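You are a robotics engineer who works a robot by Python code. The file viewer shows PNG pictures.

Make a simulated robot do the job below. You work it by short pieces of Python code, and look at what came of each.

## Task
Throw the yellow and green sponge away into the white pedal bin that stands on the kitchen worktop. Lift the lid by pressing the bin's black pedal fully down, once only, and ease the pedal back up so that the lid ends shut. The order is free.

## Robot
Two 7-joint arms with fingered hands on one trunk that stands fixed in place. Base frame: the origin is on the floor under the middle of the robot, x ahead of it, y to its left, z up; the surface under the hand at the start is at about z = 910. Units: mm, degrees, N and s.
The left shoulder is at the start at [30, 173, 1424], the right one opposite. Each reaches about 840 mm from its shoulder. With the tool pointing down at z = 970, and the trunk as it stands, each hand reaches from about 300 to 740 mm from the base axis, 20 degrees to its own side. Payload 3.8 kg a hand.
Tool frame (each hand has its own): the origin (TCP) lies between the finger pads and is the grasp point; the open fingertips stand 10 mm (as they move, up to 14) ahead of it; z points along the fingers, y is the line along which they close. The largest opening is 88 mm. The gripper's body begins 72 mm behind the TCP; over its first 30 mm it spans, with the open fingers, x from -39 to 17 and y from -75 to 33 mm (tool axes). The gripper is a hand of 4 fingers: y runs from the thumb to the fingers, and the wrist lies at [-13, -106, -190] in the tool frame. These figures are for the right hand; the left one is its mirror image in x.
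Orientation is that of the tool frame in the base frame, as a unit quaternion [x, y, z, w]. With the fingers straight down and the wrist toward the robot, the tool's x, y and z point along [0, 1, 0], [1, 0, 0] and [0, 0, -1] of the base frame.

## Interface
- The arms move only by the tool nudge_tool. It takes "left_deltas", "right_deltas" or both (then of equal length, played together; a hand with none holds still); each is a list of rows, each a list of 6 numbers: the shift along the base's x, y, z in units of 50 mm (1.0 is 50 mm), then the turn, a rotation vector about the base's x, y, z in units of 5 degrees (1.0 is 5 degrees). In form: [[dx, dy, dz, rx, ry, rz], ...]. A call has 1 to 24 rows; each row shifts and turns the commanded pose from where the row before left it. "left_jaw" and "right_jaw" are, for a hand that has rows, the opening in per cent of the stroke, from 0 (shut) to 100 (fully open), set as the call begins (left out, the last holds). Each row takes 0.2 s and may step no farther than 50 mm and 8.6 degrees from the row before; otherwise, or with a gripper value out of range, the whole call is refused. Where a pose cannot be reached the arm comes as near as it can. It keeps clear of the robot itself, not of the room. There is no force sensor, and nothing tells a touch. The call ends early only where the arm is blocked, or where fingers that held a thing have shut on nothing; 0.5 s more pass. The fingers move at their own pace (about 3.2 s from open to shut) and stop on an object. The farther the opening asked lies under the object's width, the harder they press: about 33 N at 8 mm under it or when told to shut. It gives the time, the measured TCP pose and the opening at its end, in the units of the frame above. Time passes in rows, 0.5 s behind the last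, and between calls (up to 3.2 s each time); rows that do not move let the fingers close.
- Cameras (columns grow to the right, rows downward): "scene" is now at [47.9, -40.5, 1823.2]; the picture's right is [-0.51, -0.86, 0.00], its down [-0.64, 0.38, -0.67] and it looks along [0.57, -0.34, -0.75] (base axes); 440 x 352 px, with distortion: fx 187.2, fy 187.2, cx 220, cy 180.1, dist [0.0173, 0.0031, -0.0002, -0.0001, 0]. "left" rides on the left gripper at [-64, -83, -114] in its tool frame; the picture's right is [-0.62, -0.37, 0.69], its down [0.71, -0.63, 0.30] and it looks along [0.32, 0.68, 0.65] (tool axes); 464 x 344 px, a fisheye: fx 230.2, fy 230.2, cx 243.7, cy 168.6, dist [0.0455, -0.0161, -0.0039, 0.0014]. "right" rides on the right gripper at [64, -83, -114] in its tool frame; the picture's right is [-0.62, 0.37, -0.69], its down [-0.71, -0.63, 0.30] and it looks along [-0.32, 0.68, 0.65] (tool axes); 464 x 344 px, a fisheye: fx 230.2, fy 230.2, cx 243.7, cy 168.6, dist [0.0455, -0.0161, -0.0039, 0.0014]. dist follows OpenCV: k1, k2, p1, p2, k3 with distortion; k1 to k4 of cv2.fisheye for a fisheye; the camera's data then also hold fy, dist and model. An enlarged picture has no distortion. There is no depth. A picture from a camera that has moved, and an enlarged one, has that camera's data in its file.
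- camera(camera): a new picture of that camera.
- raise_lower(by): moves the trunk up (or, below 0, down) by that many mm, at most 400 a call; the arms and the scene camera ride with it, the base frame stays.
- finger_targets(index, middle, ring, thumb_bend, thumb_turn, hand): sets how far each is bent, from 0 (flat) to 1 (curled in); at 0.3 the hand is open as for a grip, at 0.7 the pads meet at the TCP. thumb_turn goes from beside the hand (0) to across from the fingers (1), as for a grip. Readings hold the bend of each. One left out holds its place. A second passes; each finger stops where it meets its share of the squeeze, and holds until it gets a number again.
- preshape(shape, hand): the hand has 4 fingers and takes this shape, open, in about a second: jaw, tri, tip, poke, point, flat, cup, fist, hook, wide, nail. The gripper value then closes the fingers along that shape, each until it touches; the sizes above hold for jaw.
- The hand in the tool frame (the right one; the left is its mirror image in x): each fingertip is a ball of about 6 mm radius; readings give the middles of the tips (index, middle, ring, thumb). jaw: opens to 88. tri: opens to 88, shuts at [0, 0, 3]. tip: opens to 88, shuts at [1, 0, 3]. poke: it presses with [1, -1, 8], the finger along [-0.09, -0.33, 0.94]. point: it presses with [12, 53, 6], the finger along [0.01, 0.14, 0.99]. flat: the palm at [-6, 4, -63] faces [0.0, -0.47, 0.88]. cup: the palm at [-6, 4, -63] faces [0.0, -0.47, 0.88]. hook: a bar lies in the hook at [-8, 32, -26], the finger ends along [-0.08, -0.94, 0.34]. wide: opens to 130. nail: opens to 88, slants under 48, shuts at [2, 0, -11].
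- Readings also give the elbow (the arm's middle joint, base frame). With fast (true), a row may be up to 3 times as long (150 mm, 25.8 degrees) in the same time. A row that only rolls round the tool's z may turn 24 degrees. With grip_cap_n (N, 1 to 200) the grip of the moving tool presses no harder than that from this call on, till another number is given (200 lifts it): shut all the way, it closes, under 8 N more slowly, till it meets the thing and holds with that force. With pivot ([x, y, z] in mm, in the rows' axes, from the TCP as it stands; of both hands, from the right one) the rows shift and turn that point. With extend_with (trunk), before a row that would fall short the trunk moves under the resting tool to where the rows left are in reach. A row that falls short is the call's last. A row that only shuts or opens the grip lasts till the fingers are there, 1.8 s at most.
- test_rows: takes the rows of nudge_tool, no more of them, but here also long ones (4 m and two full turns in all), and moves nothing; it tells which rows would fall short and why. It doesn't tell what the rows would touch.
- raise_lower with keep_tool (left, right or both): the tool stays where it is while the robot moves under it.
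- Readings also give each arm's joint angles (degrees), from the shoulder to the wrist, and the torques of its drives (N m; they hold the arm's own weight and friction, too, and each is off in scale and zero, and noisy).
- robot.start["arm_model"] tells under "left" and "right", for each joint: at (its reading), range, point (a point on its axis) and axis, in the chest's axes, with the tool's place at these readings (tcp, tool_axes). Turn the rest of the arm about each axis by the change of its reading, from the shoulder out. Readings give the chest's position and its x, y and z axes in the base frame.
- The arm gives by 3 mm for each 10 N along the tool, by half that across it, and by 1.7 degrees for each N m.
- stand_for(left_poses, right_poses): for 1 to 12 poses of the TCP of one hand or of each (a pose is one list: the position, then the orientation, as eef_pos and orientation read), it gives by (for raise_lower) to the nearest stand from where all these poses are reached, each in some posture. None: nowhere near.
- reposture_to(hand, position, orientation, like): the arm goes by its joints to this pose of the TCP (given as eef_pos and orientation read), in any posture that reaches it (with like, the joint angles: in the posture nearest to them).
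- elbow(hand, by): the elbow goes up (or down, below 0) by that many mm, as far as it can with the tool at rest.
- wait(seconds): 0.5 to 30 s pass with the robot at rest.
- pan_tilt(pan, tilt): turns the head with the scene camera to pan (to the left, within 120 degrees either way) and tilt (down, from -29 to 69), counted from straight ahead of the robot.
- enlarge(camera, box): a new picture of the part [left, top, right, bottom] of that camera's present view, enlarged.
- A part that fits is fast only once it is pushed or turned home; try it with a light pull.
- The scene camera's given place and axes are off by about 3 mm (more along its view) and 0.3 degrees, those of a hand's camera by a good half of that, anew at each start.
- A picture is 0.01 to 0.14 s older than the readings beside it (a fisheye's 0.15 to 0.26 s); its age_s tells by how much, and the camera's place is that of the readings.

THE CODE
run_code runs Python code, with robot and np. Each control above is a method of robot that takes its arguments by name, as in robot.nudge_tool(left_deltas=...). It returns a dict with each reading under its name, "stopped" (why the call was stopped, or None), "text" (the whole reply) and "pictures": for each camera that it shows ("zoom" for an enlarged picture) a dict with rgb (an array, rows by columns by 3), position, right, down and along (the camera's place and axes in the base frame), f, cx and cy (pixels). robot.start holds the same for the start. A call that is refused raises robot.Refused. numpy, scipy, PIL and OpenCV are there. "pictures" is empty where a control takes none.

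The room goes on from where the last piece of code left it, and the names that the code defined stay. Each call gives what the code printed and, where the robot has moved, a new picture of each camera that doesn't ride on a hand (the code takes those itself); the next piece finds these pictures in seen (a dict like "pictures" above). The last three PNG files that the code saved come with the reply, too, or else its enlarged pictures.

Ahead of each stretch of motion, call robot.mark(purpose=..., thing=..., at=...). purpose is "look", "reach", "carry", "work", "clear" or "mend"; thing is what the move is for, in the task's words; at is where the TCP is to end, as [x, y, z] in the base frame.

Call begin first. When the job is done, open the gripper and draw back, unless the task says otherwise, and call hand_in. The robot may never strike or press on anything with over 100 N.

Request:
begin()

```text
The code runs in /workdir/runs/start0.
time_s: 0.0
left_eef_pos: [503.1, -32.3, 1524.3]
left_orientation: [0.707, 0.707, 0.001, 0.001]
left_opening: 87.5
left_shape: jaw
left_bend: [0.3, 0.3, 0.3, 0.3, 0.97]
left_fingertips: [[-4.4, 49.1, 2.1], [8.6, 50.1, 2.3], [23.3, 50.3, 0.1], [0.3, -50.3, 1.2]]
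left_joint angles: [-38.2, 25.5, -0.9, 84.7, -43.9, 56.4, 51.5]
left_joint torques: [-2.8, -9.16, 1.28, -5.44, -0.25, -0.45, -0.03]
left_elbow: [165.4, 166.7, 1721.3]
right_eef_pos: [396.9, -449.7, 1557.5]
right_orientation: [0.707, 0.707, 0.0, 0.0]
right_opening: 87.6
right_shape: jaw
right_bend: [0.3, 0.3, 0.3, 0.3, 0.97]
right_fingertips: [[4.8, 48.6, 2.7], [-9.2, 49.8, 3.2], [-23.0, 49.9, -0.4], [0.2, -50.0, 1.1]]
right_joint angles: [28.6, -3.2, -2.6, 84.8, 5.2, 57.3, -39.2]
right_joint torques: [-1.56, -8.51, 2.19, -5.71, 0.4, -0.41, 0.1]
right_elbow: [46.2, -292.7, 1722.7]
trunk travel left (down, up): [-431.0, 159.0]
chest position: [1.5, 0.0, 1423.9]
chest axes: [[1.0, 0.0, -0.0002], [0.0, 1.0, 0.0001], [0.0002, -0.0001, 1.0]]
head pan, tilt: [-30.8, 48.2]
at 0 s; pictures: scene
```

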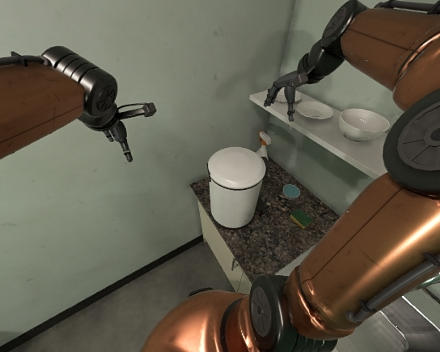

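```python
import json
from PIL import Image
print({k:(v if k not in('pictures','text') else None) for k,v in robot.start.items()})
p=robot.start['pictures']['scene']
print({k:v for k,v in p.items() if k!='rgb'})
z=robot.enlarge(camera='scene',box=[180,120,340,280])
print(z['text'])
print({k:v for k,v in z['pictures']['zoom'].items() if k!='rgb'}, z['pictures']['zoom']['rgb'].shape)
Image.fromarray(z['pictures']['zoom']['rgb']).save('z0.png')
l=robot.camera(camera='left');r=robot.camera(camera='right')
Image.fromarray(l['pictures']['left']['rgb']).resize((928,688),Image.LANCZOS).save('l0.png')
Image.fromarray(r['pictures']['right']['rgb']).resize((928,688),Image.LANCZOS).save('r0.png')
```

```text
{'stopped': None, 'text': None, 'time_s': 0.0, 'left_eef_pos': [503.1, -32.3, 1524.3], 'left_orientation': [0.707, 0.707, 0.001, 0.001], 'left_opening': 87.5, 'left_shape': 'jaw', 'left_bend': [0.3, 0.3, 0.3, 0.3, 0.97], 'left_fingertips': [[-4.4, 49.1, 2.1], [8.6, 50.1, 2.3], [23.3, 50.3, 0.1], [0.3, -50.3, 1.2]], 'left_joint angles': [-38.2, 25.5, -0.9, 84.7, -43.9, 56.4, 51.5], 'left_joint torques': [-2.8, -9.16, 1.28, -5.44, -0.25, -0.45, -0.03], 'left_elbow': [165.4, 166.7, 1721.3], 'right_eef_pos': [396.9, -449.7, 1557.5], 'right_orientation': [0.707, 0.707, 0.0, 0.0], 'right_opening': 87.6, 'right_shape': 'jaw', 'right_bend': [0.3, 0.3, 0.3, 0.3, 0.97], 'right_fingertips': [[4.8, 48.6, 2.7], [-9.2, 49.8, 3.2], [-23.0, 49.9, -0.4], [0.2, -50.0, 1.1]], 'right_joint angles': [28.6, -3.2, -2.6, 84.8, 5.2, 57.3, -39.2], 'right_joint torques': [-1.56, -8.51, 2.19, -5.71, 0.4, -0.41, 0.1], 'right_elbow': [46.2, -292.7, 1722.7], 'trunk travel left (down, up)': [-431.0, 159.0], 'chest position': [1.5, 0.0, 1423.9], 'chest axes': [[1.0, 0.0, -0.0002], [0.0, 1.0, 0.0001], [0.0002,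 -0.0001, 1.0]], 'head pan, tilt': [-30.8, 48.2], 'pictures': None, 'arm_model': {'left': {'at': [-38.18, 25.54, -0.93, 84.69, -43.91, 56.38, 51.47], 'range': [[-129.0, 129.0], [-84.0, 118.0], [-147.0, 147.0], [2.0, 147.0], [-164.0, 164.0], [-115.0, 115.0], [-172.0, 172.0]], 'point': [[29.7, 119.4, -148.3], [29.7, 173.6, 0.2], [62.5, 179.3, 91.1], [164.4, 169.3, 295.3], [245.2, 111.5, 316.8], [396.5, -20.3, 290.5], [438.6, -20.3, 234.6]], 'axis': [[-0.0002, 0.343, 0.9393], [0.6182, 0.7384, -0.2695], [-0.3387, -0.0592, -0.9391], [0.6066, 0.7492, -0.266], [-0.7475, 0.6514, 0.1299], [0.6247, 0.623, 0.4708], [-0.6019, 0.0001, 0.7986]], 'slides': [False, False, False, False, False, False, False], 'tcp': [502.4, -32.9, 100.7], 'tool_axes': [[0.0, 1.0, -0.0001], [1.0, 0.0, 0.0002], [0.0002, -0.0001, -1.0]]}, 'right': {'at': [28.64, -3.21, -2.62, 84.78, 5.16, 57.35, -39.21], 'range': [[-129.0, 129.0], [-84.0, 118.0], [-147.0, 147.0], [2.0, 147.0], [-164.0, 164.0], [-115.0, 115.0], [-172.0, 172.0]], 'point': [[29.7, -119.1, -148.3], [29.7, -173.3, 0.3], [24.9, -203.9, 91.9], [44.1, -293.4, 301.2], [120.1, -353.7, 331.5], [291.2, -461.5, 323.8], [333.3, -461.6, 267.9]], 'axis': [[0.0002, 0.3428, -0.9394], [0.4792, 0.8245, 0.301], [-0.0494, -0.317, 0.9471], [0.5187, 0.8022, 0.2956], [0.8455, -0.5326, -0.0381], [0.5052, 0.7747, 0.3803], [0.6019, -0.0005, -0.7986]], 'slides': [False, False, False, False, False, False, False], 'tcp': [397.1, -449.0, 134.0], 'tool_axes': [[0.0004, 1.0, -0.0002], [1.0, -0.0004, 0.0001], [0.0001, -0.0002, -1.0]]}}}
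{'position': array([  47.9,  -40.5, 1823.2]), 'right': array([-0.5126, -0.8586,  0.    ]), 'down': array([-0.6403,  0.3822, -0.6663]), 'along': array([ 0.5721, -0.3415, -0.7457]), 'f': 187.2, 'cx': 220.0, 'cy': 180.1, 'fy': 187.2, 'dist': array([ 0.0173,  0.0031, -0.0002, -0.0001,  0.    ]), 'model': 'radial', 'age_s': 0.029}
2.20 times; it has an f, cx and cy of its own
{'position': array([  47.9,  -40.5, 1823.2]), 'right': array([-0.5126, -0.8586,  0.    ]), 'down': array([-0.6403,  0.3822, -0.6663]), 'along': array([ 0.5721, -0.3415, -0.7457]), 'f': 412.3, 'cx': 132.8, 'cy': 131.8, 'age_s': 0.029} (351, 440, 3)
at 0 s; pictures: z0.png, l0.png, r0.png
```

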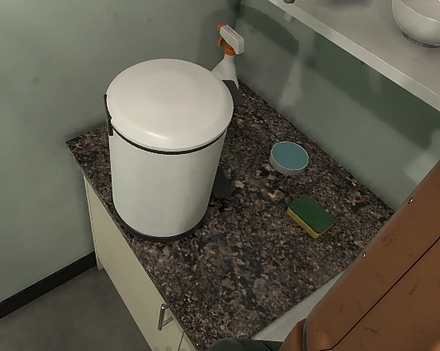

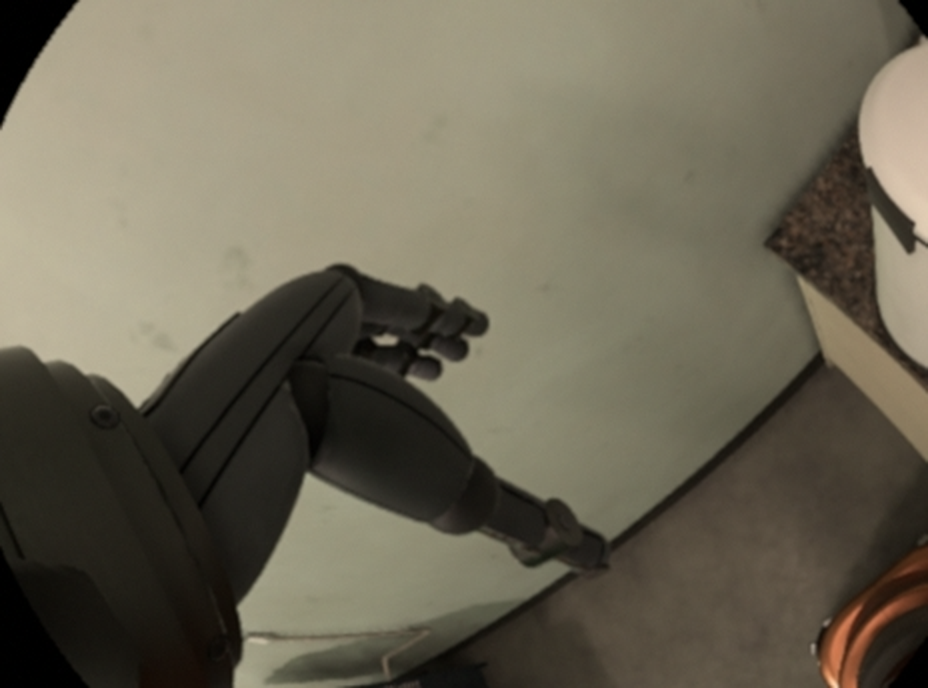

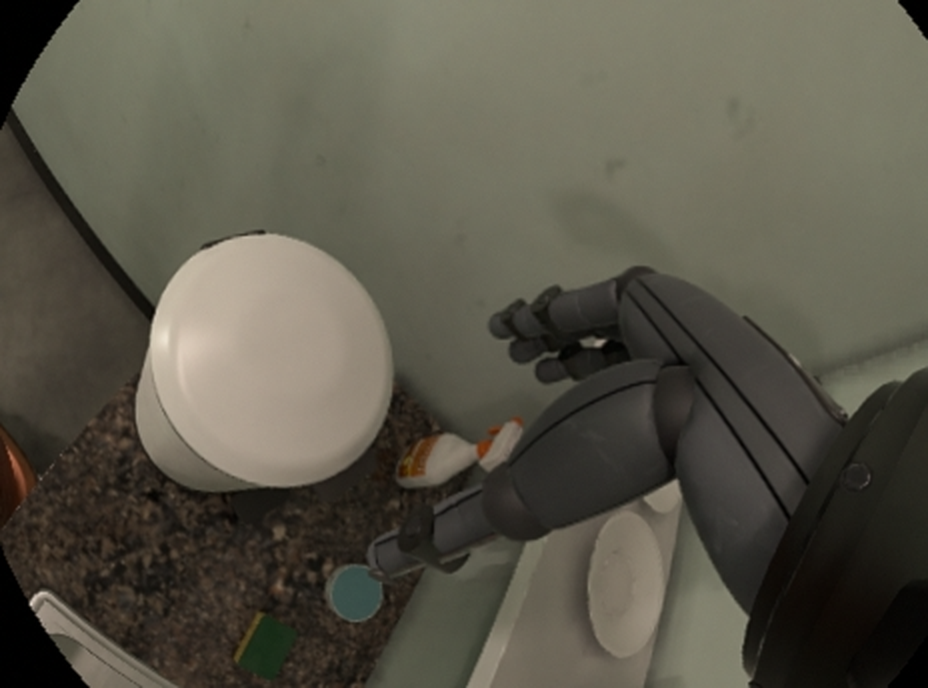

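```python
import cv2
from scipy.spatial.transform import Rotation as Rot
P={}
def zoom(cam,box,name,sc=2,gam=1.0):
    z=robot.enlarge(camera=cam,box=box); p=z['pictures']['zoom']; P[name]=p
    im=(255*(p['rgb']/255.)**gam).astype(np.uint8)
    Image.fromarray(im).resize((im.shape[1]*sc,im.shape[0]*sc),Image.BICUBIC).save(name+'.png')
    print(name,z['text'],im.shape,{k:v for k,v in p.items() if k!='rgb'})
    return p
zoom('scene',[235,175,315,239],'s1',gam=0.6)
zoom('scene',[190,135,290,235],'s2',gam=0.7)
zoom('right',[90,220,210,344],'r1',gam=0.6)
P['r0']=r['pictures']['right'];P['l0']=l['pictures']['left'];P['s0']=robot.start['pictures']['scene'];P['z0']=z['pictures']['zoom']
print({k:v for k,v in P['r0'].items() if k!='rgb'})
```

```text
s1 5.49 times; it has an f, cx and cy of its own (351, 440, 3) {'position': array([  47.9,  -40.5, 1823.2]), 'right': array([-0.5126, -0.8586,  0.    ]), 'down': array([-0.6403,  0.3822, -0.6663]), 'along': array([ 0.5721, -0.3415, -0.7457]), 'f': 1028.1, 'cx': -81.0, 'cy': 27.8, 'age_s': 0.029}
s2 3.51 times; it has an f, cx and cy of its own (351, 440, 3) {'position': array([  47.9,  -40.5, 1823.2]), 'right': array([-0.5126, -0.8586,  0.    ]), 'down': array([-0.6403,  0.3822, -0.6663]), 'along': array([ 0.5721, -0.3415, -0.7457]), 'f': 657.2, 'cx': 150.0, 'cy': 158.1, 'age_s': 0.029}
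r1 2.22 times; it has an f, cx and cy of its own (464, 464, 3) {'position': array([ 313.9, -386. , 1672.1]), 'right': array([ 0.3695, -0.6191,  0.693 ]), 'down': array([-0.6307, -0.7148, -0.3023]), 'along': array([ 0.6824, -0.3253, -0.6546]), 'f': 510.0, 'cx': 524.1, 'cy': -116.3, 'age_s': 0.18}
{'position': array([ 313.9, -386. , 1672.1]), 'right': array([ 0.3695, -0.6191,  0.693 ]), 'down': array([-0.6307, -0.7148, -0.3023]), 'along': array([ 0.6824, -0.3253, -0.6546]), 'f': 230.2, 'cx': 243.7, 'cy': 168.6, 'fy': 230.2, 'dist': array([ 0.0455, -0.0161, -0.0039,  0.0014]), 'model': 'fisheye', 'age_s': 0.18}
at 0 s; pictures: s1.png, s2.png, r1.png
```

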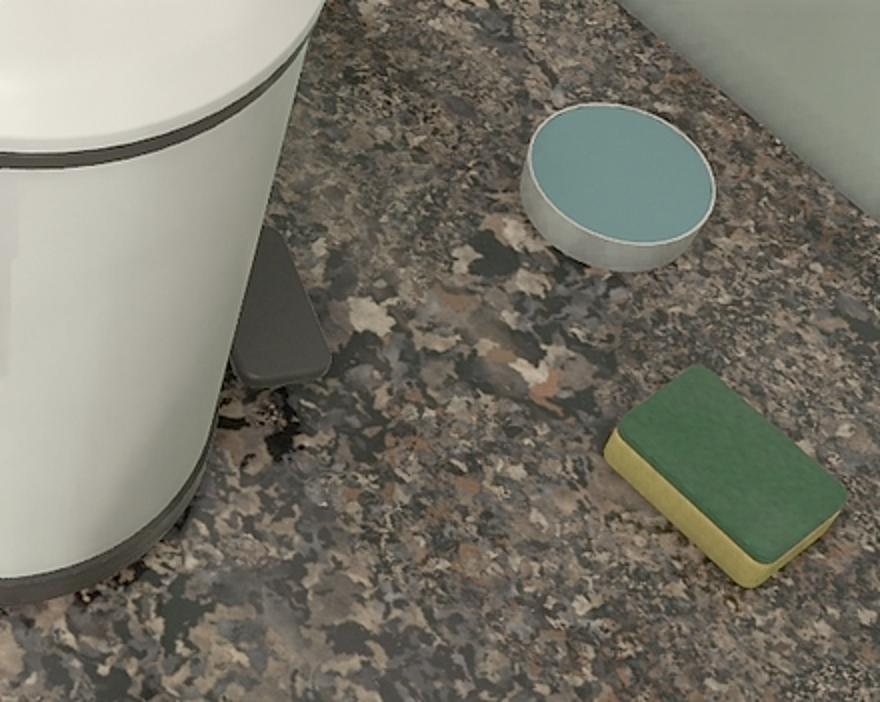

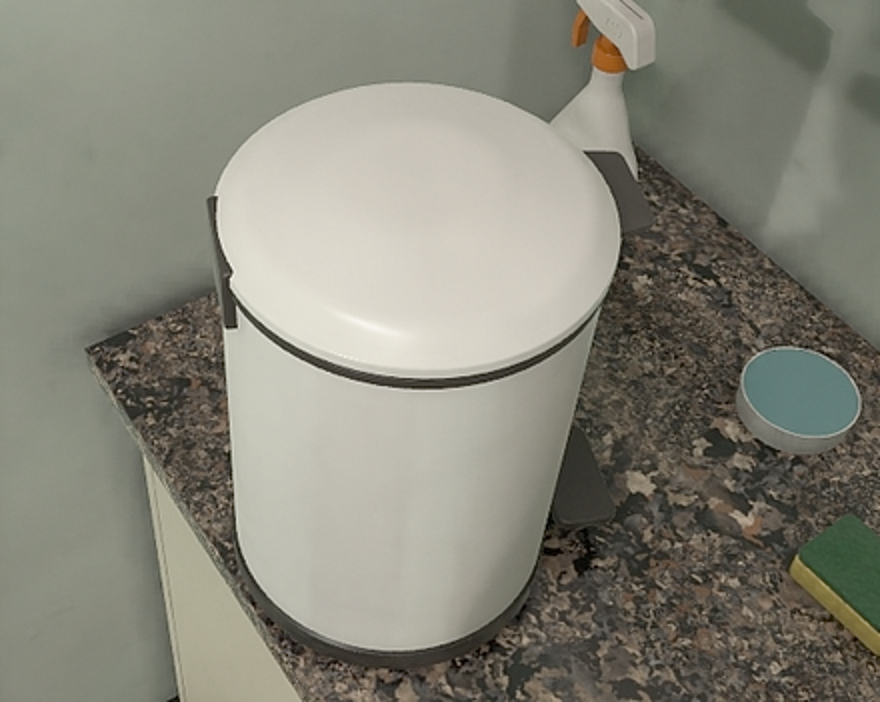

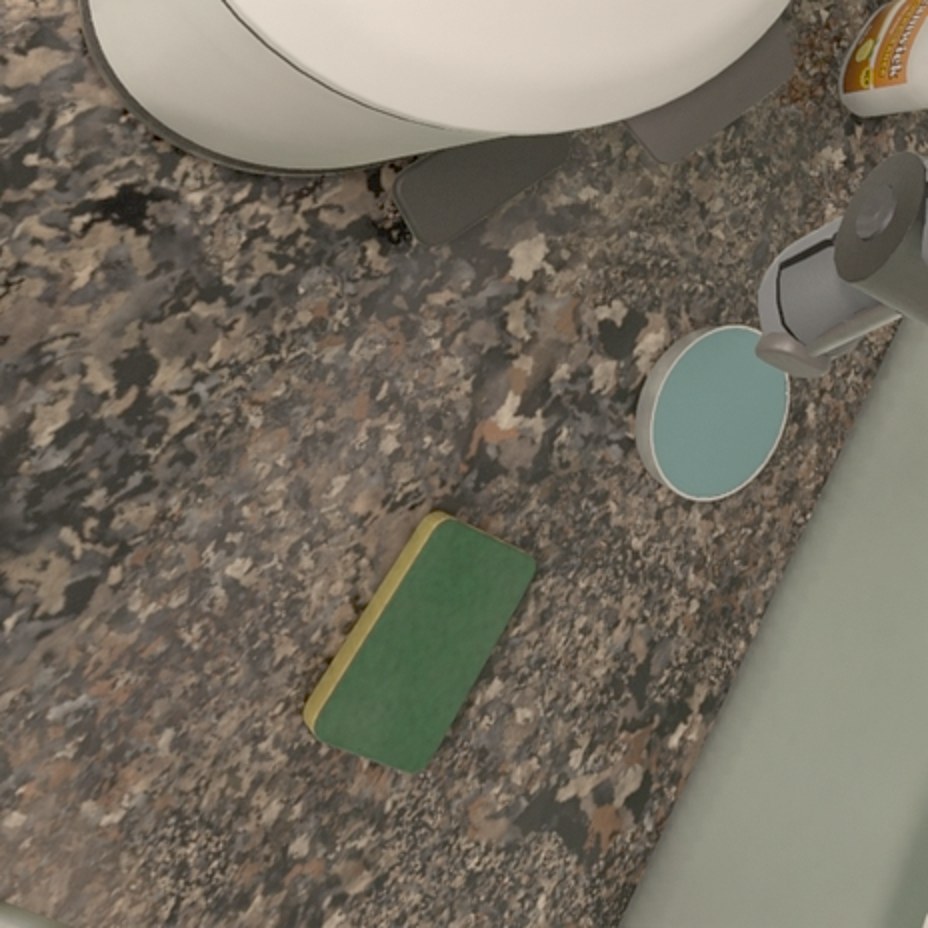

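```python
def ray(p,u,v,sc=1):
    u=(u+0.5)/sc-0.5; v=(v+0.5)/sc-0.5
    K=np.array([[p['f'],0,p['cx']],[0,p.get('fy',p['f']),p['cy']],[0,0,1.]])
    pt=np.array([[[u,v]]],float)
    m=p.get('model')
    if m=='fisheye': x,y=cv2.fisheye.undistortPoints(pt,K,np.array(p['dist'],float))[0,0]
    elif m=='radial': x,y=cv2.undistortPoints(pt,K,np.array(p['dist'],float))[0,0]
    else: x,y=(u-p['cx'])/p['f'],(v-p['cy'])/p['f']
    d=np.array(p['right'])*x+np.array(p['down'])*y+np.array(p['along'])
    return np.array(p['position'],float),d/np.linalg.norm(d)
def onz(p,u,v,z,sc=1):
    o,d=ray(p,u,v,sc); return o+d*(z-o[2])/d[2]
def tri(*rs):
    A=np.zeros((3,3));b=np.zeros(3)
    for o,d in rs:
        M=np.eye(3)-np.outer(d,d);A+=M;b+=M@o
    X=np.linalg.solve(A,b)
    return X.round(1),[round(float(np.linalg.norm(np.cross(X-o,d))),1) for o,d in rs]
def proj(p,X,sc=1):
    X=np.atleast_2d(np.array(X,float))-np.array(p['position'])
    c=np.stack([X@np.array(p['right']),X@np.array(p['down']),X@np.array(p['along'])],1)
    K=np.array([[p['f'],0,p['cx']],[0,p.get('fy',p['f']),p['cy']],[0,0,1.]])
    m=p.get('model')
    if m=='fisheye':
        rr=np.hypot(c[:,0],c[:,1]);th=np.arctan2(rr,c[:,2]);k=p['dist']
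        td=th*(1+k[0]*th**2+k[1]*th**4+k[2]*th**6+k[3]*th**8)
        uv=c[:,:2]/rr[:,None]*td[:,None]*p['f']+[p['cx'],p['cy']]
    elif m=='radial': uv=cv2.projectPoints(c,np.zeros(3),np.zeros(3),K,np.array(p['dist'],float))[0][:,0]
    else: uv=c[:,:2]/c[:,2:]*p['f']+[p['cx'],p['cy']]
    return (uv+0.5)*sc-0.5
s1,s2,r1=P['s1'],P['s2'],P['r1']
for n,a,b in [('patch',(372,315),(529,254)),('orange',(548,402),(490,436)),('sp A',(614,428),(442,512)),('sp B',(697,362),(539,560)),('sp C',(851,492),(418,777)),('sp D',(762,567),(309,733)),('tin',(622,173),(720,413)),('ped corner',(331,372),(424,249)),('ped c2',(243,385),(393,185))]:
    print(n,tri(ray(s1,*a,2),ray(r1,*b,2)))
print('lip',tri(ray(s2,655,226,2),ray(r1,667,166,2)),tri(ray(s2,620,152,2),ray(r1,797,68,2)))
zoom('right',[55,100,225,270],'r2',gam=0.7)
zoom('scene',[220,50,440,226],'s3',gam=0.7)
zoom('left',[364,0,464,220],'l1',gam=0.7)
```

```text
patch (array([ 447. , -620.7,  894.1]), [3.2, 3.2])
orange (array([ 360.2, -673.7,  881.9]), [4.9, 4.9])
sp A (array([ 317.8, -660.3,  926.9]), [3.5, 3.5])
sp B (array([ 322.2, -723.7,  932. ]), [5.2, 5.2])
sp C (array([ 227.7, -724.3,  942.4]), [5.4, 5.4])
sp D (array([ 224. , -665.9,  929.2]), [5.7, 5.7])
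tin (array([ 431.4, -780.9,  932.7]), [5.8, 5.8])
ped corner (array([ 412.5, -554.4,  935.3]), [3.8, 3.8])
ped c2 (array([ 431.9, -516.6,  926.3]), [5.3, 5.3])
lip (array([ 440. , -537.9, 1245.2]), [3.6, 3.6]) (array([ 505. , -562.7, 1246.5]), [2.7, 2.7])
r2 1.93 times; it has an f, cx and cy of its own (464, 464, 3) {'position': array([ 313.9, -386. , 1672.1]), 'right': array([ 0.3695, -0.6191,  0.693 ]), 'down': array([-0.6307, -0.7148, -0.3023]), 'along': array([ 0.6824, -0.3253, -0.6546]), 'f': 443.3, 'cx': 499.8, 'cy': 184.0, 'age_s': 0.18}
s3 2.01 times; it has an f, cx and cy of its own (351, 440, 3) {'position': array([  47.9,  -40.5, 1823.2]), 'right': array([-0.5126, -0.8586,  0.    ]), 'down': array([-0.6403,  0.3822, -0.6663]), 'along': array([ 0.5721, -0.3415, -0.7457]), 'f': 375.6, 'cx': 5.4, 'cy': 258.6, 'age_s': 0.029}
l1 0.82 times; it has an f, cx and cy of its own (464, 464, 3) {'position': array([ 419.4,  -96.8, 1638.4]), 'right': array([-0.3677, -0.6196, -0.6935]), 'down': array([-0.6299,  0.7146, -0.3044]), 'along': array([ 0.6842,  0.3249, -0.653 ]), 'f': 188.1, 'cx': 60.5, 'cy': 403.1, 'age_s': 0.191}
at 0 s; pictures: r2.png, s3.png, l1.png
```

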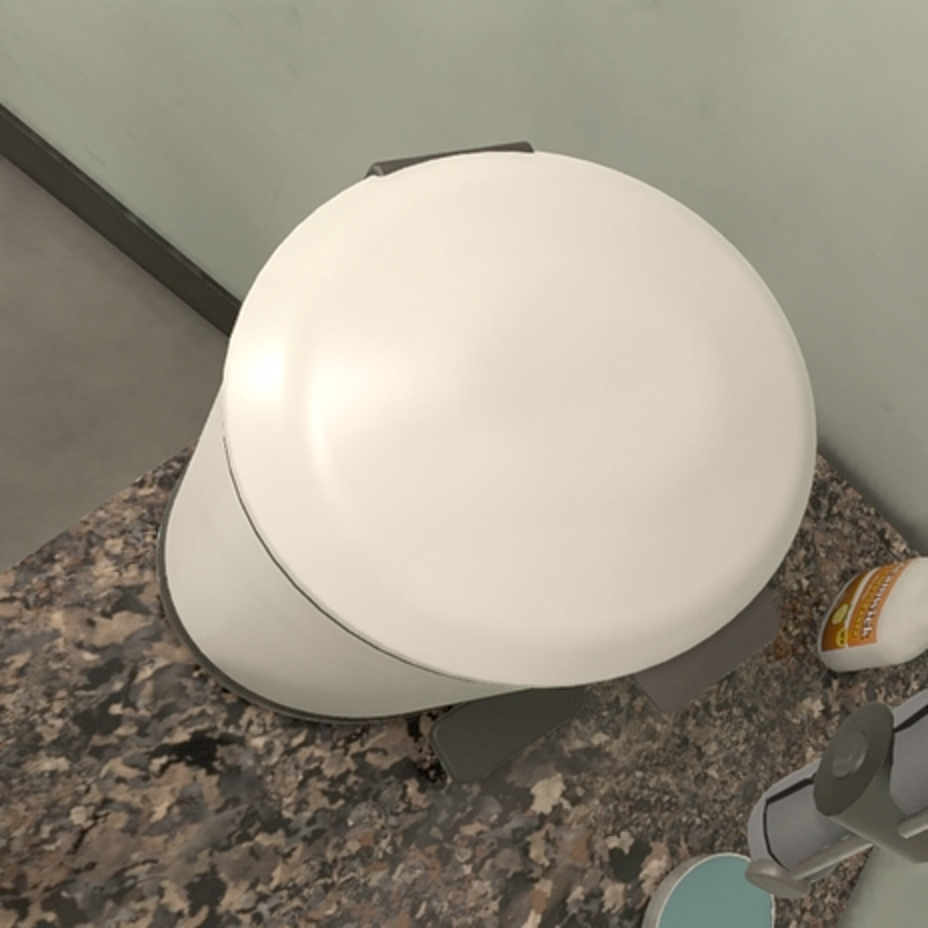

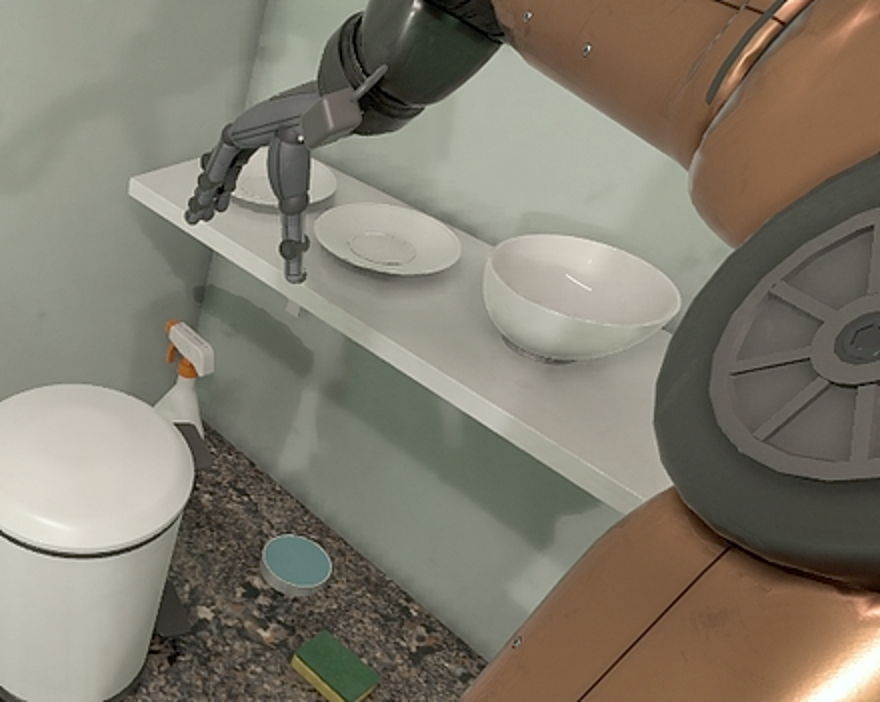

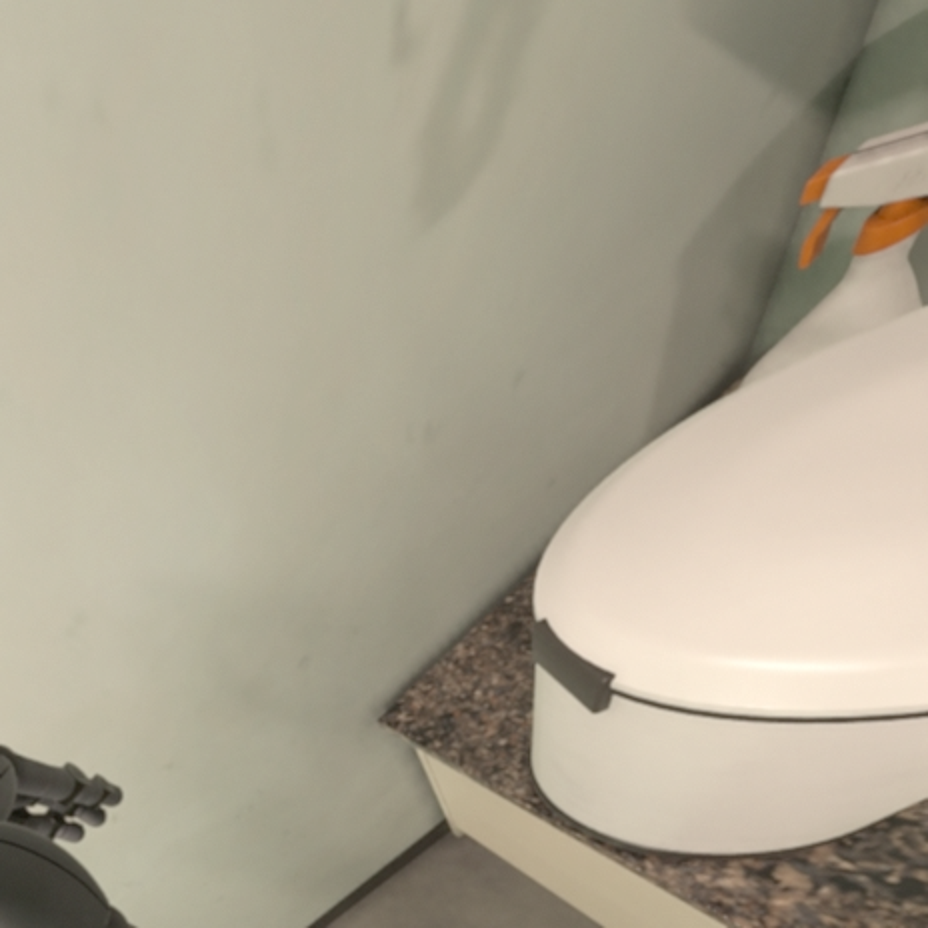

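```python
from scipy.optimize import least_squares
s3,r2,r0,l1,z0=P['s3'],P['r2'],P['r0'],P['l1'],P['z0']
# worktop edges
print('front edge',onz(s2,87,349,910,2),onz(s2,300,700,910,2),onz(l1,379,720,910,2),onz(l1,727,927,910,2),onz(r2,0,574,910,2),onz(r2,195,441,910,2))
print('back edge',onz(s1,620,0,910,2),onz(s1,879,219,910,2),onz(r1,621,927,910,2),onz(r1,900,322,910,2))
print('sink edge',onz(z0,265,345,910),onz(z0,335,283,910),onz(r0,45,592,910,2),onz(r0,175,686,910,2))
for zz in (1300,1350,1400,1450):
    print(zz,onz(s3,130,178,zz,2).round(),onz(s3,645,498,zz,2).round(),onz(r0,544,542,zz,2).round(),onz(r0,490,686,zz,2).round())
# bin base circle
def fitc(pts):
    pts=np.array(pts)[:,:2]
    f=least_squares(lambda c:np.linalg.norm(pts-c[:2],axis=1)-c[2],[510,-430,105]);return f.x.round(1),np.abs(f.fun).max().round(1)
print('base s2',fitc([onz(s2,u,v,910,2) for u,v in [(236,570),(255,612),(300,648),(350,664),(400,667),(450,658),(500,630),(530,592)]]))
print('base r2',fitc([onz(r2,u,v,910,2) for u,v in [(165,510),(157,560),(165,615),(200,668),(250,703),(300,719),(350,723),(400,718)]]))
for zz in (1220,1230,1240,1250,1260):
    print(zz,fitc([onz(s2,u,v,zz,2) for u,v in [(232,285),(260,323),(320,362),(400,378),(480,370),(560,338),(605,290),(621,232),(216,205)]]),
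      fitc([onz(r2,u,v,zz,2) for u,v in [(222,410),(240,500),(300,590),(400,657),(550,687),(700,643),(790,545),(817,440),(790,325),(700,215),(560,155),(350,190),(250,290)]]),
      fitc([onz(l1,u,v,zz,2) for u,v in [(533,600),(615,690),(700,709),(800,717),(920,713)]]))
for zz in (910,935,940):
  print(zz,[onz(s1,*a,zz,2).round()[:2] for a in [(614,428),(697,362),(851,492),(762,567)]],[onz(r1,*a,zz,2).round()[:2] for a in [(442,512),(539,560),(418,777),(309,733)]])
```

```text
front edge [ 814.37189829 -271.34727133  910.        ] [ 422.47888597 -263.66749241  910.        ] [ 817.29523603 -278.56055189  910.        ] [ 376.84561328 -270.00599108  910.        ] [ 374.31176642 -281.08572038  910.        ] [ 485.8692642  -282.08272973  910.        ]
back edge [ 543.39311641 -891.86115792  910.        ] [ 347.51887376 -893.32791506  910.        ] [ 201.98588158 -905.20924515  910.        ] [ 550.78161137 -902.44878316  910.        ]
sink edge [ 112.09549962 -391.59855232  910.        ] [ 127.13058975 -614.60083878  910.        ] [ 127.56250951 -381.20655418  910.        ] [ 130.60812667 -611.98593297  910.        ]
1300 [ 967. -806. 1300.] [ 160. -813. 1300.] [ 541. -777. 1300.] [ 357. -781. 1300.]
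1350 [ 879. -733. 1350.] [ 150. -740. 1350.] [ 511. -725. 1350.] [ 351. -728. 1350.]
1400 [ 791. -660. 1400.] [ 139. -666. 1400.] [ 480. -672. 1400.] [ 345. -675. 1400.]
1450 [ 703. -586. 1450.] [ 128. -592. 1450.] [ 449. -620. 1450.] [ 339. -622. 1450.]
base s2 (array([ 519.3, -400.4,  128.5]), np.float64(2.1))
base r2 (array([ 511.4, -410.6,  124.1]), np.float64(0.5))
1220 (array([ 544.6, -423.9,  132.6]), np.float64(3.2)) (array([ 536.1, -412.9,  140.2]), np.float64(1.5)) (array([ 525.5, -438.6,  139.2]), np.float64(0.6))
1230 (array([ 536.4, -417.5,  130.4]), np.float64(3.1)) (array([ 531.1, -412.3,  137.1]), np.float64(1.5)) (array([ 523. , -430.4,  135.9]), np.float64(0.6))
1240 (array([ 528.2, -411.2,  128.2]), np.float64(3.1)) (array([ 526.2, -411.7,  134. ]), np.float64(1.4)) (array([ 520.5, -422.3,  132.5]), np.float64(0.6))
1250 (array([ 519.9, -404.8,  126. ]), np.float64(3.0)) (array([ 521.3, -411.1,  130.9]), np.float64(1.4)) (array([ 517.9, -414.1,  129.2]), np.float64(0.6))
1260 (array([ 511.7, -398.5,  123.8]), np.float64(3.0)) (array([ 516.4, -410.5,  127.8]), np.float64(1.4)) (array([ 515.4, -405.9,  125.9]), np.float64(0.5))
910 [array([ 325., -669.]), array([ 332., -736.]), array([ 237., -744.]), array([ 231., -674.])] [array([ 315., -669.]), array([ 319., -738.]), array([ 220., -744.]), array([ 218., -678.])]
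935 [array([ 318., -652.]), array([ 324., -717.]), array([ 232., -725.]), array([ 226., -657.])] [array([ 315., -660.]), array([ 319., -727.]), array([ 223., -732.]), array([ 221., -668.])]
940 [array([ 316., -648.]), array([ 323., -713.]), array([ 231., -721.]), array([ 225., -653.])] [array([ 315., -658.]), array([ 319., -724.]), array([ 224., -730.]), array([ 221., -666.])]
at 0 s; pictures: none, as the robot has not moved
```

```python
print('plate',tri(ray(s3,388,238,2),ray(r0,626,584,2)))
R0=np.array([[0,1,0],[1,0,0],[0,0,-1.]]).T
def ori(yaw=0,tilt=0,roll=0):
    # tilt: fingers swing forward; roll: fingers swing to the left
    return Rot.from_euler('z',yaw,degrees=True)*Rot.from_euler('x',roll,degrees=True)*Rot.from_euler('y',-tilt,degrees=True)*Rot.from_matrix(R0)
def pose(p,R): return [float(x) for x in p]+[float(x) for x in R.as_quat()]
def sf(**k):
    r_=robot.stand_for(**k); print(r_['text'])
sf(left_poses=[pose([272,-693,930],ori(-80,40))])
sf(left_poses=[pose([440,-545,930],ori(-55,45))])
sf(right_poses=[pose([258,-693,928],ori(-87)),pose([455,-552,920],ori(30,15,10))])
for y,t in [(-25,30),(-35,35),(-45,35),(-25,45)]:
    sf(left_poses=[pose([480,-420,1310],ori(y,t))],right_poses=[pose([258,-693,928],ori(-87)),pose([455,-552,920],ori(30,15,10))])
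AM=robot.start['arm_model']
def fk(h,q,cz=1423.9):
    m=AM[h];R=np.eye(3);t=np.zeros(3);pts=[]
    for i in range(7):
        p=np.array(m['point'][i]);a=np.array(m['axis'][i]);a=a/np.linalg.norm(a)
        pts.append(R@p+t)
        Ri=Rot.from_rotvec(a*np.radians(q[i]-m['at'][i])).as_matrix()
        t=t+R@(p-Ri@p);R=R@Ri
    c=np.array([1.5,0,cz])
    return R@np.array(m['tcp'])+t+c,R@np.array(m['tool_axes']).T,np.array(pts)+c
def ik(h,p,R,q0,cz,w=0.02):
    m=AM[h];lo,hi=np.array(m['range']).T;q0=np.clip(q0,lo+1e-3,hi-1e-3)
    def f(q):
        a,b,_=fk(h,q,cz)
        return np.r_[a-p,Rot.from_matrix(b@R.as_matrix().T).as_rotvec()*200,w*(q-q0)]
    s=least_squares(f,q0,bounds=(lo,hi));return s.x,np.linalg.norm(s.fun[:6])
for cz in (1424,1350,1300):
  for h,p,R in [('right',[258,-693,928],ori(-87)),('right',[300,-360,1280],ori(30,0,45)),('right',[455,-552,920],ori(30,15,10)),('left',[285,-335,1310],ori(-60,45)),('left',[480,-420,1310],ori(-30,35))]:
    q,e=ik(h,np.array(p),R,np.array(AM[h]['at']),cz);pts=fk(h,q,cz)[2]
    print(cz,h,p,q.round(),round(e,1),'elbow',pts[3].round(),'wrist',pts[5].round())
```

```text
plate (array([ 482.1, -761.6, 1434.1]), [3.2, 3.2])
by: None
by: None
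by: -300.0
by: None
by: None
by: None
by: None
1424 right [258, -693, 928] [ 57.  75. -19.  67.  43. -15. -14.] 0.0 elbow [ 197. -449. 1380.] wrist [ 240. -588. 1118.]
1424 right [300, -360, 1280] [ 57.  27.   3. 103.  31.  73. -86.] 0.0 elbow [ 129. -405. 1629.] wrist [ 280. -537. 1405.]
1424 right [455, -552, 920] [  64.   99.   29.   13.   16.   60. -109.] 38.1 elbow [ 182. -404. 1253.] wrist [ 322. -617. 1095.]
1424 left [285, -335, 1310] [-74.  60. -15. 122.   4. -65.   3.] 0.0 elbow [ 121.  -48. 1643.] wrist [ 191. -148. 1369.]
1424 left [480, -420, 1310] [ -54.   79.    7.   64. -124.   40.  121.] 0.0 elbow [ 219.  -63. 1542.] wrist [ 317. -311. 1405.]
1350 right [258, -693, 928] [ 53.  62. -20.  81.  40. -15. -12.] 0.0 elbow [ 200. -449. 1380.] wrist [ 240. -588. 1118.]
1350 right [300, -360, 1280] [ 51.  18.  -2. 102.  32.  81. -81.] 0.0 elbow [ 114. -372. 1593.] wrist [ 280. -537. 1405.]
1350 right [455, -552, 920] [  63.   93.   22.   13.   22.   69. -104.] 13.3 elbow [ 189. -419. 1209.] wrist [ 335. -646. 1079.]
1350 left [285, -335, 1310] [-78.  49. -18. 123.   3. -54.   4.] 0.0 elbow [  95.   -4. 1614.] wrist [ 191. -148. 1369.]
1350 left [480, -420, 1310] [ -58.   71.    1.   63. -110.   35.  111.] 0.0 elbow [ 197.  -56. 1507.] wrist [ 317. -311. 1405.]
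1300 right [258, -693, 928] [ 50.  54. -23.  87.  40. -13. -12.] 0.0 elbow [ 201. -439. 1375.] wrist [ 240. -588. 1118.]
1300 right [300, -360, 1280] [ 47.  13.  -4. 100.  33.  87. -76.] 0.0 elbow [ 101. -353. 1561.] wrist [ 280. -537. 1405.]
1300 right [455, -552, 920] [  63.   86.   19.   19.   24.   72. -102.] 0.2 elbow [ 190. -436. 1194.] wrist [ 344. -662. 1072.]
1300 left [285, -335, 1310] [-82.  42. -22. 121.   2. -45.   4.] 0.0 elbow [  78.   26. 1585.] wrist [ 191. -148. 1369.]
1300 left [480, -420, 1310] [-64.  68.  -8.  60. -93.  29. 100.] 0.0 elbow [ 175.  -58. 1477.] wrist [ 317. -311. 1405.]
at 0 s; pictures: scene
```

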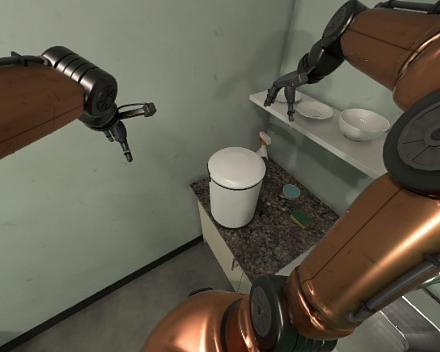

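```python
S=robot.start
def cur(h): return np.array(S[h+'_eef_pos'],float),Rot.from_quat(S[h+'_orientation'])
def row(p0,Ra,p1,Rb): return [float(x) for x in np.r_[(np.array(p1)-np.array(p0))/50,(Rb*Ra.inv()).as_rotvec(degrees=True)/5]]
def longrows(h,wps):
    p,R=cur(h);o=[]
    for p1,R1 in wps: o.append(row(p,R,p1,R1));p,R=p1,R1
    return o
for a in [(0,10,15),(10,15,15),(20,15,10),(0,25,15),(10,30,10),(-10,20,25)]:
    print(a,end=' ');sf(right_poses=[pose([450,-545,920],ori(*a))])
for p in ([480,-420,1310],[460,-410,1310]):
  for a in [(-25,30),(-35,35),(-45,35),(-25,45),(-35,50),(-50,50)]:
    print(p,a,end=' ');sf(left_poses=[pose(p,ori(*a))])
print(robot.test_rows(left_deltas=longrows('left',[([300,-335,1330],ori(-60,45)),([480,-420,1310],ori(-35,40))]))['text'])
print(robot.test_rows(right_deltas=longrows('right',[([280,-560,1200],ori(-60)),([258,-693,1000],ori(-87)),([258,-693,928],ori(-87))]))['text'])
```

```text
(0, 10, 15) by: -300.0
(10, 15, 15) by: -300.0
(20, 15, 10) by: -300.0
(0, 25, 15) by: -300.0
(10, 30, 10) by: -400.0
(-10, 20, 25) by: -300.0
[480, -420, 1310] (-25, 30) by: 0.0
[480, -420, 1310] (-35, 35) by: 0.0
[480, -420, 1310] (-45, 35) by: 0.0
[480, -420, 1310] (-25, 45) by: 0.0
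[480, -420, 1310] (-35, 50) by: 0.0
[480, -420, 1310] (-50, 50) by: 0.0
[460, -410, 1310] (-25, 30) by: 0.0
[460, -410, 1310] (-35, 35) by: 0.0
[460, -410, 1310] (-45, 35) by: 0.0
[460, -410, 1310] (-25, 45) by: 0.0
[460, -410, 1310] (-35, 50) by: 0.0
[460, -410, 1310] (-50, 50) by: 0.0
every row is in reach
left fingertips at the last pose, as now bent (base frame): [[509.0, -447.0, 1340.0], [518.0, -437.0, 1340.0], [524.0, -424.0, 1342.0], [449.0, -399.0, 1277.0]]
every row is in reach
right fingertips at the last pose, as now bent (base frame): [[266.0, -741.0, 926.0], [252.0, -743.0, 925.0], [238.0, -744.0, 928.0], [256.0, -643.0, 927.0]]
at 0 s; pictures: scene
```

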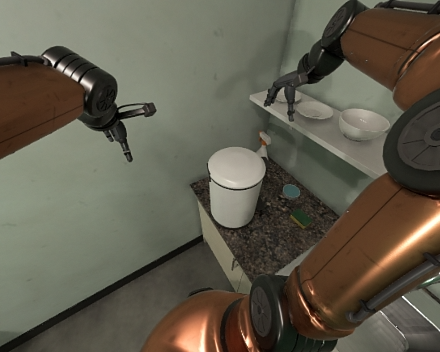

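```python
for d in (0,60,100,140,200):
  for a in [(0,10,20),(10,15,15),(20,15,10)]:
    t=robot.test_rows(right_deltas=longrows('right',[([330,-540,1150+d],ori(*a)),([450,-545,915+d],ori(*a))]))['text']
    q,e=ik('right',np.array([450,-545,915]),ori(*a),np.array(AM['right']['at']),1424-d)
    print(d,a,t.split('\n')[:-1],q.round(),round(e,1),robot.stand_for(right_poses=[pose([450,-545,915+d],ori(*a))])['text'])
  for a in [(-25,35),(-35,45)]:
    t=robot.test_rows(left_deltas=longrows('left',[([300,-335,1330+d],ori(-60,45)),([480,-420,1310+d],ori(*a))]))['text']
    print('   L',d,a,t.split('\n')[:-1],robot.stand_for(left_poses=[pose([480,-420,1310+d],ori(*a))])['text'])
```

```text
0 (0, 10, 20) ['right hand would fall short: row 2 (row 2: the arm is stretched; short by 12.0 mm and 0.0 degrees; the last pose is in reach with the trunk moved by -150.0 mm; with extend_with the robot looks for a place from which the rows are in reach)'] [ 65. 101.  24.  13.  28.  51. -88.] 6.1 by: -300.0
0 (10, 15, 15) ['right hand would fall short: row 2 (row 2: the arm is stretched; short by 23.0 mm and 0.0 degrees; the last pose is in reach with the trunk moved by -150.0 mm; with extend_with the robot looks for a place from which the rows are in reach)'] [ 66. 101.  27.  13.  27.  54. -99.] 12.2 by: -300.0
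0 (20, 15, 10) ['right hand would fall short: row 2 (row 2: the arm is stretched; short by 40.0 mm and 0.0 degrees; the last pose is in reach with the trunk moved by -50.0 mm; with extend_with the robot looks for a place from which the rows are in reach)'] [  65.  101.   27.   13.   23.   57. -107.] 19.4 by: -300.0
   L 0 (-25, 35) ["left hand would fall short: row 2 (row 2: the arm would meet the robot's body; short by 31.0 mm and 5.0 degrees; another posture of the arm reaches the last pose; with extend_with the robot looks for a place from which the rows are in reach)"] by: 0.0
   L 0 (-35, 45) ['every row is in reach'] by: 0.0
60 (0, 10, 20) ['every row is in reach'] [ 71.  83.  26.  44.  28.  40. -91.] 0.0 by: -300.0
60 (10, 15, 15) ['every row is in reach'] [  70.   86.   26.   38.   29.   47. -101.] 0.0 by: -300.0
60 (20, 15, 10) ['every row is in reach'] [  66.   90.   23.   25.   27.   58. -105.] 0.1 by: -300.0
   L 60 (-25, 35) ["left hand would fall short: row 2 (row 2: the arm would meet the robot's body; short by 49.0 mm and 9.0 degrees; another posture of the arm reaches the last pose; with extend_with the robot looks for a place from which the rows are in reach)"] by: 0.0
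   L 60 (-35, 45) ['every row is in reach'] by: 0.0
100 (0, 10, 20) ['every row is in reach'] [ 73.  75.  28.  55.  28.  36. -91.] 0.0 by: -200.0
100 (10, 15, 15) ['every row is in reach'] [  73.   77.   29.   51.   28.   43. -101.] 0.0 by: -200.0
100 (20, 15, 10) ['every row is in reach'] [  70.   79.   25.   43.   26.   51. -106.] 0.0 by: -200.0
   L 100 (-25, 35) ['every row is in reach'] by: 100.0
   L 100 (-35, 45) ['every row is in reach'] by: 0.0
140 (0, 10, 20) ['every row is in reach'] [ 74.  68.  29.  63.  29.  34. -89.] 0.0 by: -200.0
140 (10, 15, 15) ['every row is in reach'] [  75.   70.   30.   59.   29.   40. -100.] 0.0 by: -200.0
140 (20, 15, 10) ['every row is in reach'] [  71.   72.   26.   53.   26.   48. -105.] 0.0 by: -200.0
   L 140 (-25, 35) ['every row is in reach'] by: 100.0
   L 140 (-35, 45) ['every row is in reach'] by: 100.0
200 (0, 10, 20) ['every row is in reach'] [ 74.  59.  28.  71.  32.  34. -87.] 0.0 by: -100.0
200 (10, 15, 15) ['every row is in reach'] [ 75.  61.  29.  68.  32.  40. -98.] 0.0 by: -100.0
200 (20, 15, 10) ['every row is in reach'] [  72.   62.   26.   63.   28.   47. -103.] 0.0 by: -100.0
   L 200 (-25, 35) ['every row is in reach'] by: 100.0
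   L 200 (-35, 45) ['every row is in reach'] by: 100.0
at 0 s; pictures: scene
```

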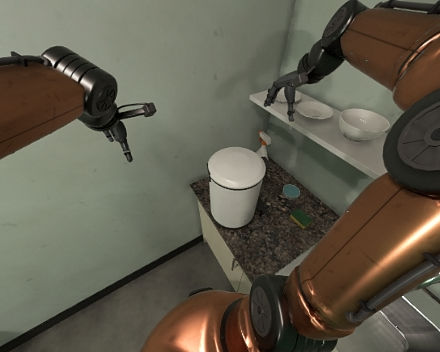

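```python
from scipy.interpolate import CubicSpline, PchipInterpolator
from scipy.spatial.transform import RotationSpline
def path(p0,Ra,wps,n=None,vmax=42,wmax=7.5,ease=0.6):
    ps=np.array([p0]+[w[0] for w in wps],float);Rs=Rot.concatenate([Ra]+[w[1] for w in wps])
    d=[max(np.linalg.norm(ps[i+1]-ps[i])/vmax,np.degrees((Rs[i+1]*Rs[i].inv()).magnitude())/wmax,1e-3) for i in range(len(wps))]
    s=np.r_[0,np.cumsum(d)]
    cs=CubicSpline(s,ps,bc_type='natural');rs=RotationSpline(s,Rs)
    if n is None: n=max(2,int(np.ceil(s[-1]*(1+ease*0.5))))
    t=np.linspace(0,1,n+1);u=((1-ease)*t+ease*(3*t*t-2*t**3))*s[-1]
    pp=cs(u);RR=rs(u)
    return [row(pp[i],RR[i],pp[i+1],RR[i+1]) for i in range(n)],pp,RR
CMD={}
def sync():
    for h in('left','right'): CMD[h]=cur(h)
def show(r_):
    global S
    S=r_
    print('stopped',r_['stopped'],'t',r_['time_s'],'chest',r_['chest position'])
    for h in('left','right'):
        print(h,r_[h+'_eef_pos'],r_[h+'_orientation'],'open',r_[h+'_opening'],'bend',r_[h+'_bend'],'\n  q',r_[h+'_joint angles'],'tq',r_[h+'_joint torques'],'elbow',r_[h+'_elbow'],'\n  tips',r_[h+'_fingertips'])
def go(left=None,right=None,n=None,test=False,pk={},**kw):
    W={h:w for h,w in(('left',left),('right',right)) if w}
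    if n is None: n=max(len(path(*CMD[h],w,**pk)[0]) for h,w in W.items())
    rows={h+'_deltas':path(*CMD[h],w,n=n,**pk)[0] for h,w in W.items()}
    for k,v in rows.items():
        v=np.array(v);print(k,n,'max step',(np.linalg.norm(v[:,:3],axis=1).max()*50).round(1),(np.linalg.norm(v[:,3:],axis=1).max()*5).round(1))
    t=robot.test_rows(**rows)['text']
    if test or 'fall short' in t: print(t);return None
    r_=robot.nudge_tool(**rows,**kw);show(r_)
    for h,w in W.items(): CMD[h]=(np.array(w[-1][0],float),w[-1][1]) if not r_['stopped'] else cur(h)
    return r_
def snap(cam,name,gam=0.7):
    p=robot.camera(camera=cam)['pictures'][cam];P[name]=p
    im=(255*(p['rgb']/255.)**gam).astype(np.uint8)
    Image.fromarray(im).resize((im.shape[1]*2,im.shape[0]*2),Image.BICUBIC).save(name+'.png');return p
robot.mark(purpose='reach',thing='yellow and green sponge',at=[259,-693,928])
show(robot.raise_lower(by=-100));sync()
zoom('right',[70,200,214,344],'r3',gam=0.6)
go(right=[([295,-525,1295],ori(-38)),([262,-645,1115],ori(-76)),([259,-693,1000],ori(-86))])
snap('right','r4')
```

```text
stopped None t 1.8 chest [-0.3, 0.2, 1323.2]
left [502.8, -32.8, 1424.4] [0.707, 0.707, 0.001, 0.001] open 87.5 bend [0.3, 0.3, 0.3, 0.3, 0.97] 
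  q [-38.1, 25.5, -0.7, 84.5, -43.9, 56.6, 51.4] tq [-2.74, -9.13, 0.99, -5.29, -0.34, -0.58, 0.03] elbow [162.4, 170.1, 1619.3] 
  tips [[-4.4, 49.1, 2.1], [8.6, 50.1, 2.3], [23.3, 50.3, 0.1], [0.3, -50.3, 1.2]]
right [397.1, -449.8, 1458.9] [0.707, 0.707, 0.0, 0.0] open 87.5 bend [0.3, 0.3, 0.3, 0.3, 0.97] 
  q [28.2, -3.2, -2.9, 84.6, 5.1, 57.4, -39.1] tq [-1.41, -8.72, 2.05, -5.16, 0.49, -0.48, 0.06] elbow [44.9, -293.4, 1625.7] 
  tips [[4.8, 48.6, 2.7], [-9.2, 49.8, 3.2], [-23.0, 49.9, -0.4], [0.2, -50.0, 1.1]]
r3 1.86 times; it has an f, cx and cy of its own (464, 464, 3) {'position': array([ 314.3, -385.2, 1572.8]), 'right': array([ 0.3669, -0.6196,  0.6939]), 'down': array([-0.631 , -0.7139, -0.3037]), 'along': array([ 0.6835, -0.3264, -0.6529]), 'f': 428.3, 'cx': 518.6, 'cy': -59.2, 'age_s': 0.162}
right_deltas 18 max step 40.3 7.9
stopped None t 6.1 chest [-0.2, 0.2, 1323.1]
left [503.1, -33.3, 1423.9] [0.707, 0.707, 0.001, 0.001] open 87.5 bend [0.3, 0.3, 0.3, 0.3, 0.97] 
  q [-38.1, 25.5, -0.8, 84.7, -44.0, 56.4, 51.5] tq [-3.08, -9.09, 1.24, -5.35, -0.26, -0.49, 0.0] elbow [162.4, 170.1, 1619.3] 
  tips [[-4.4, 49.1, 2.1], [8.6, 50.1, 2.3], [23.3, 50.3, 0.1], [0.3, -50.3, 1.2]]
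right [257.9, -692.2, 998.5] [0.999, 0.037, 0.0, -0.002] open 87.5 bend [0.3, 0.3, 0.3, 0.3, 0.97] 
  q [63.3, 44.3, -1.6, 91.8, -119.2, 20.8, 132.8] tq [-2.13, -17.12, 1.24, -3.27, -0.11, 0.3, 0.1] elbow [139.9, -453.9, 1441.4] 
  tips [[4.8, 48.6, 2.7], [-9.2, 49.8, 3.2], [-23.0, 49.9, -0.4], [0.2, -50.0, 1.1]]
at 6 s; pictures: scene, r3.png, r4.png
```

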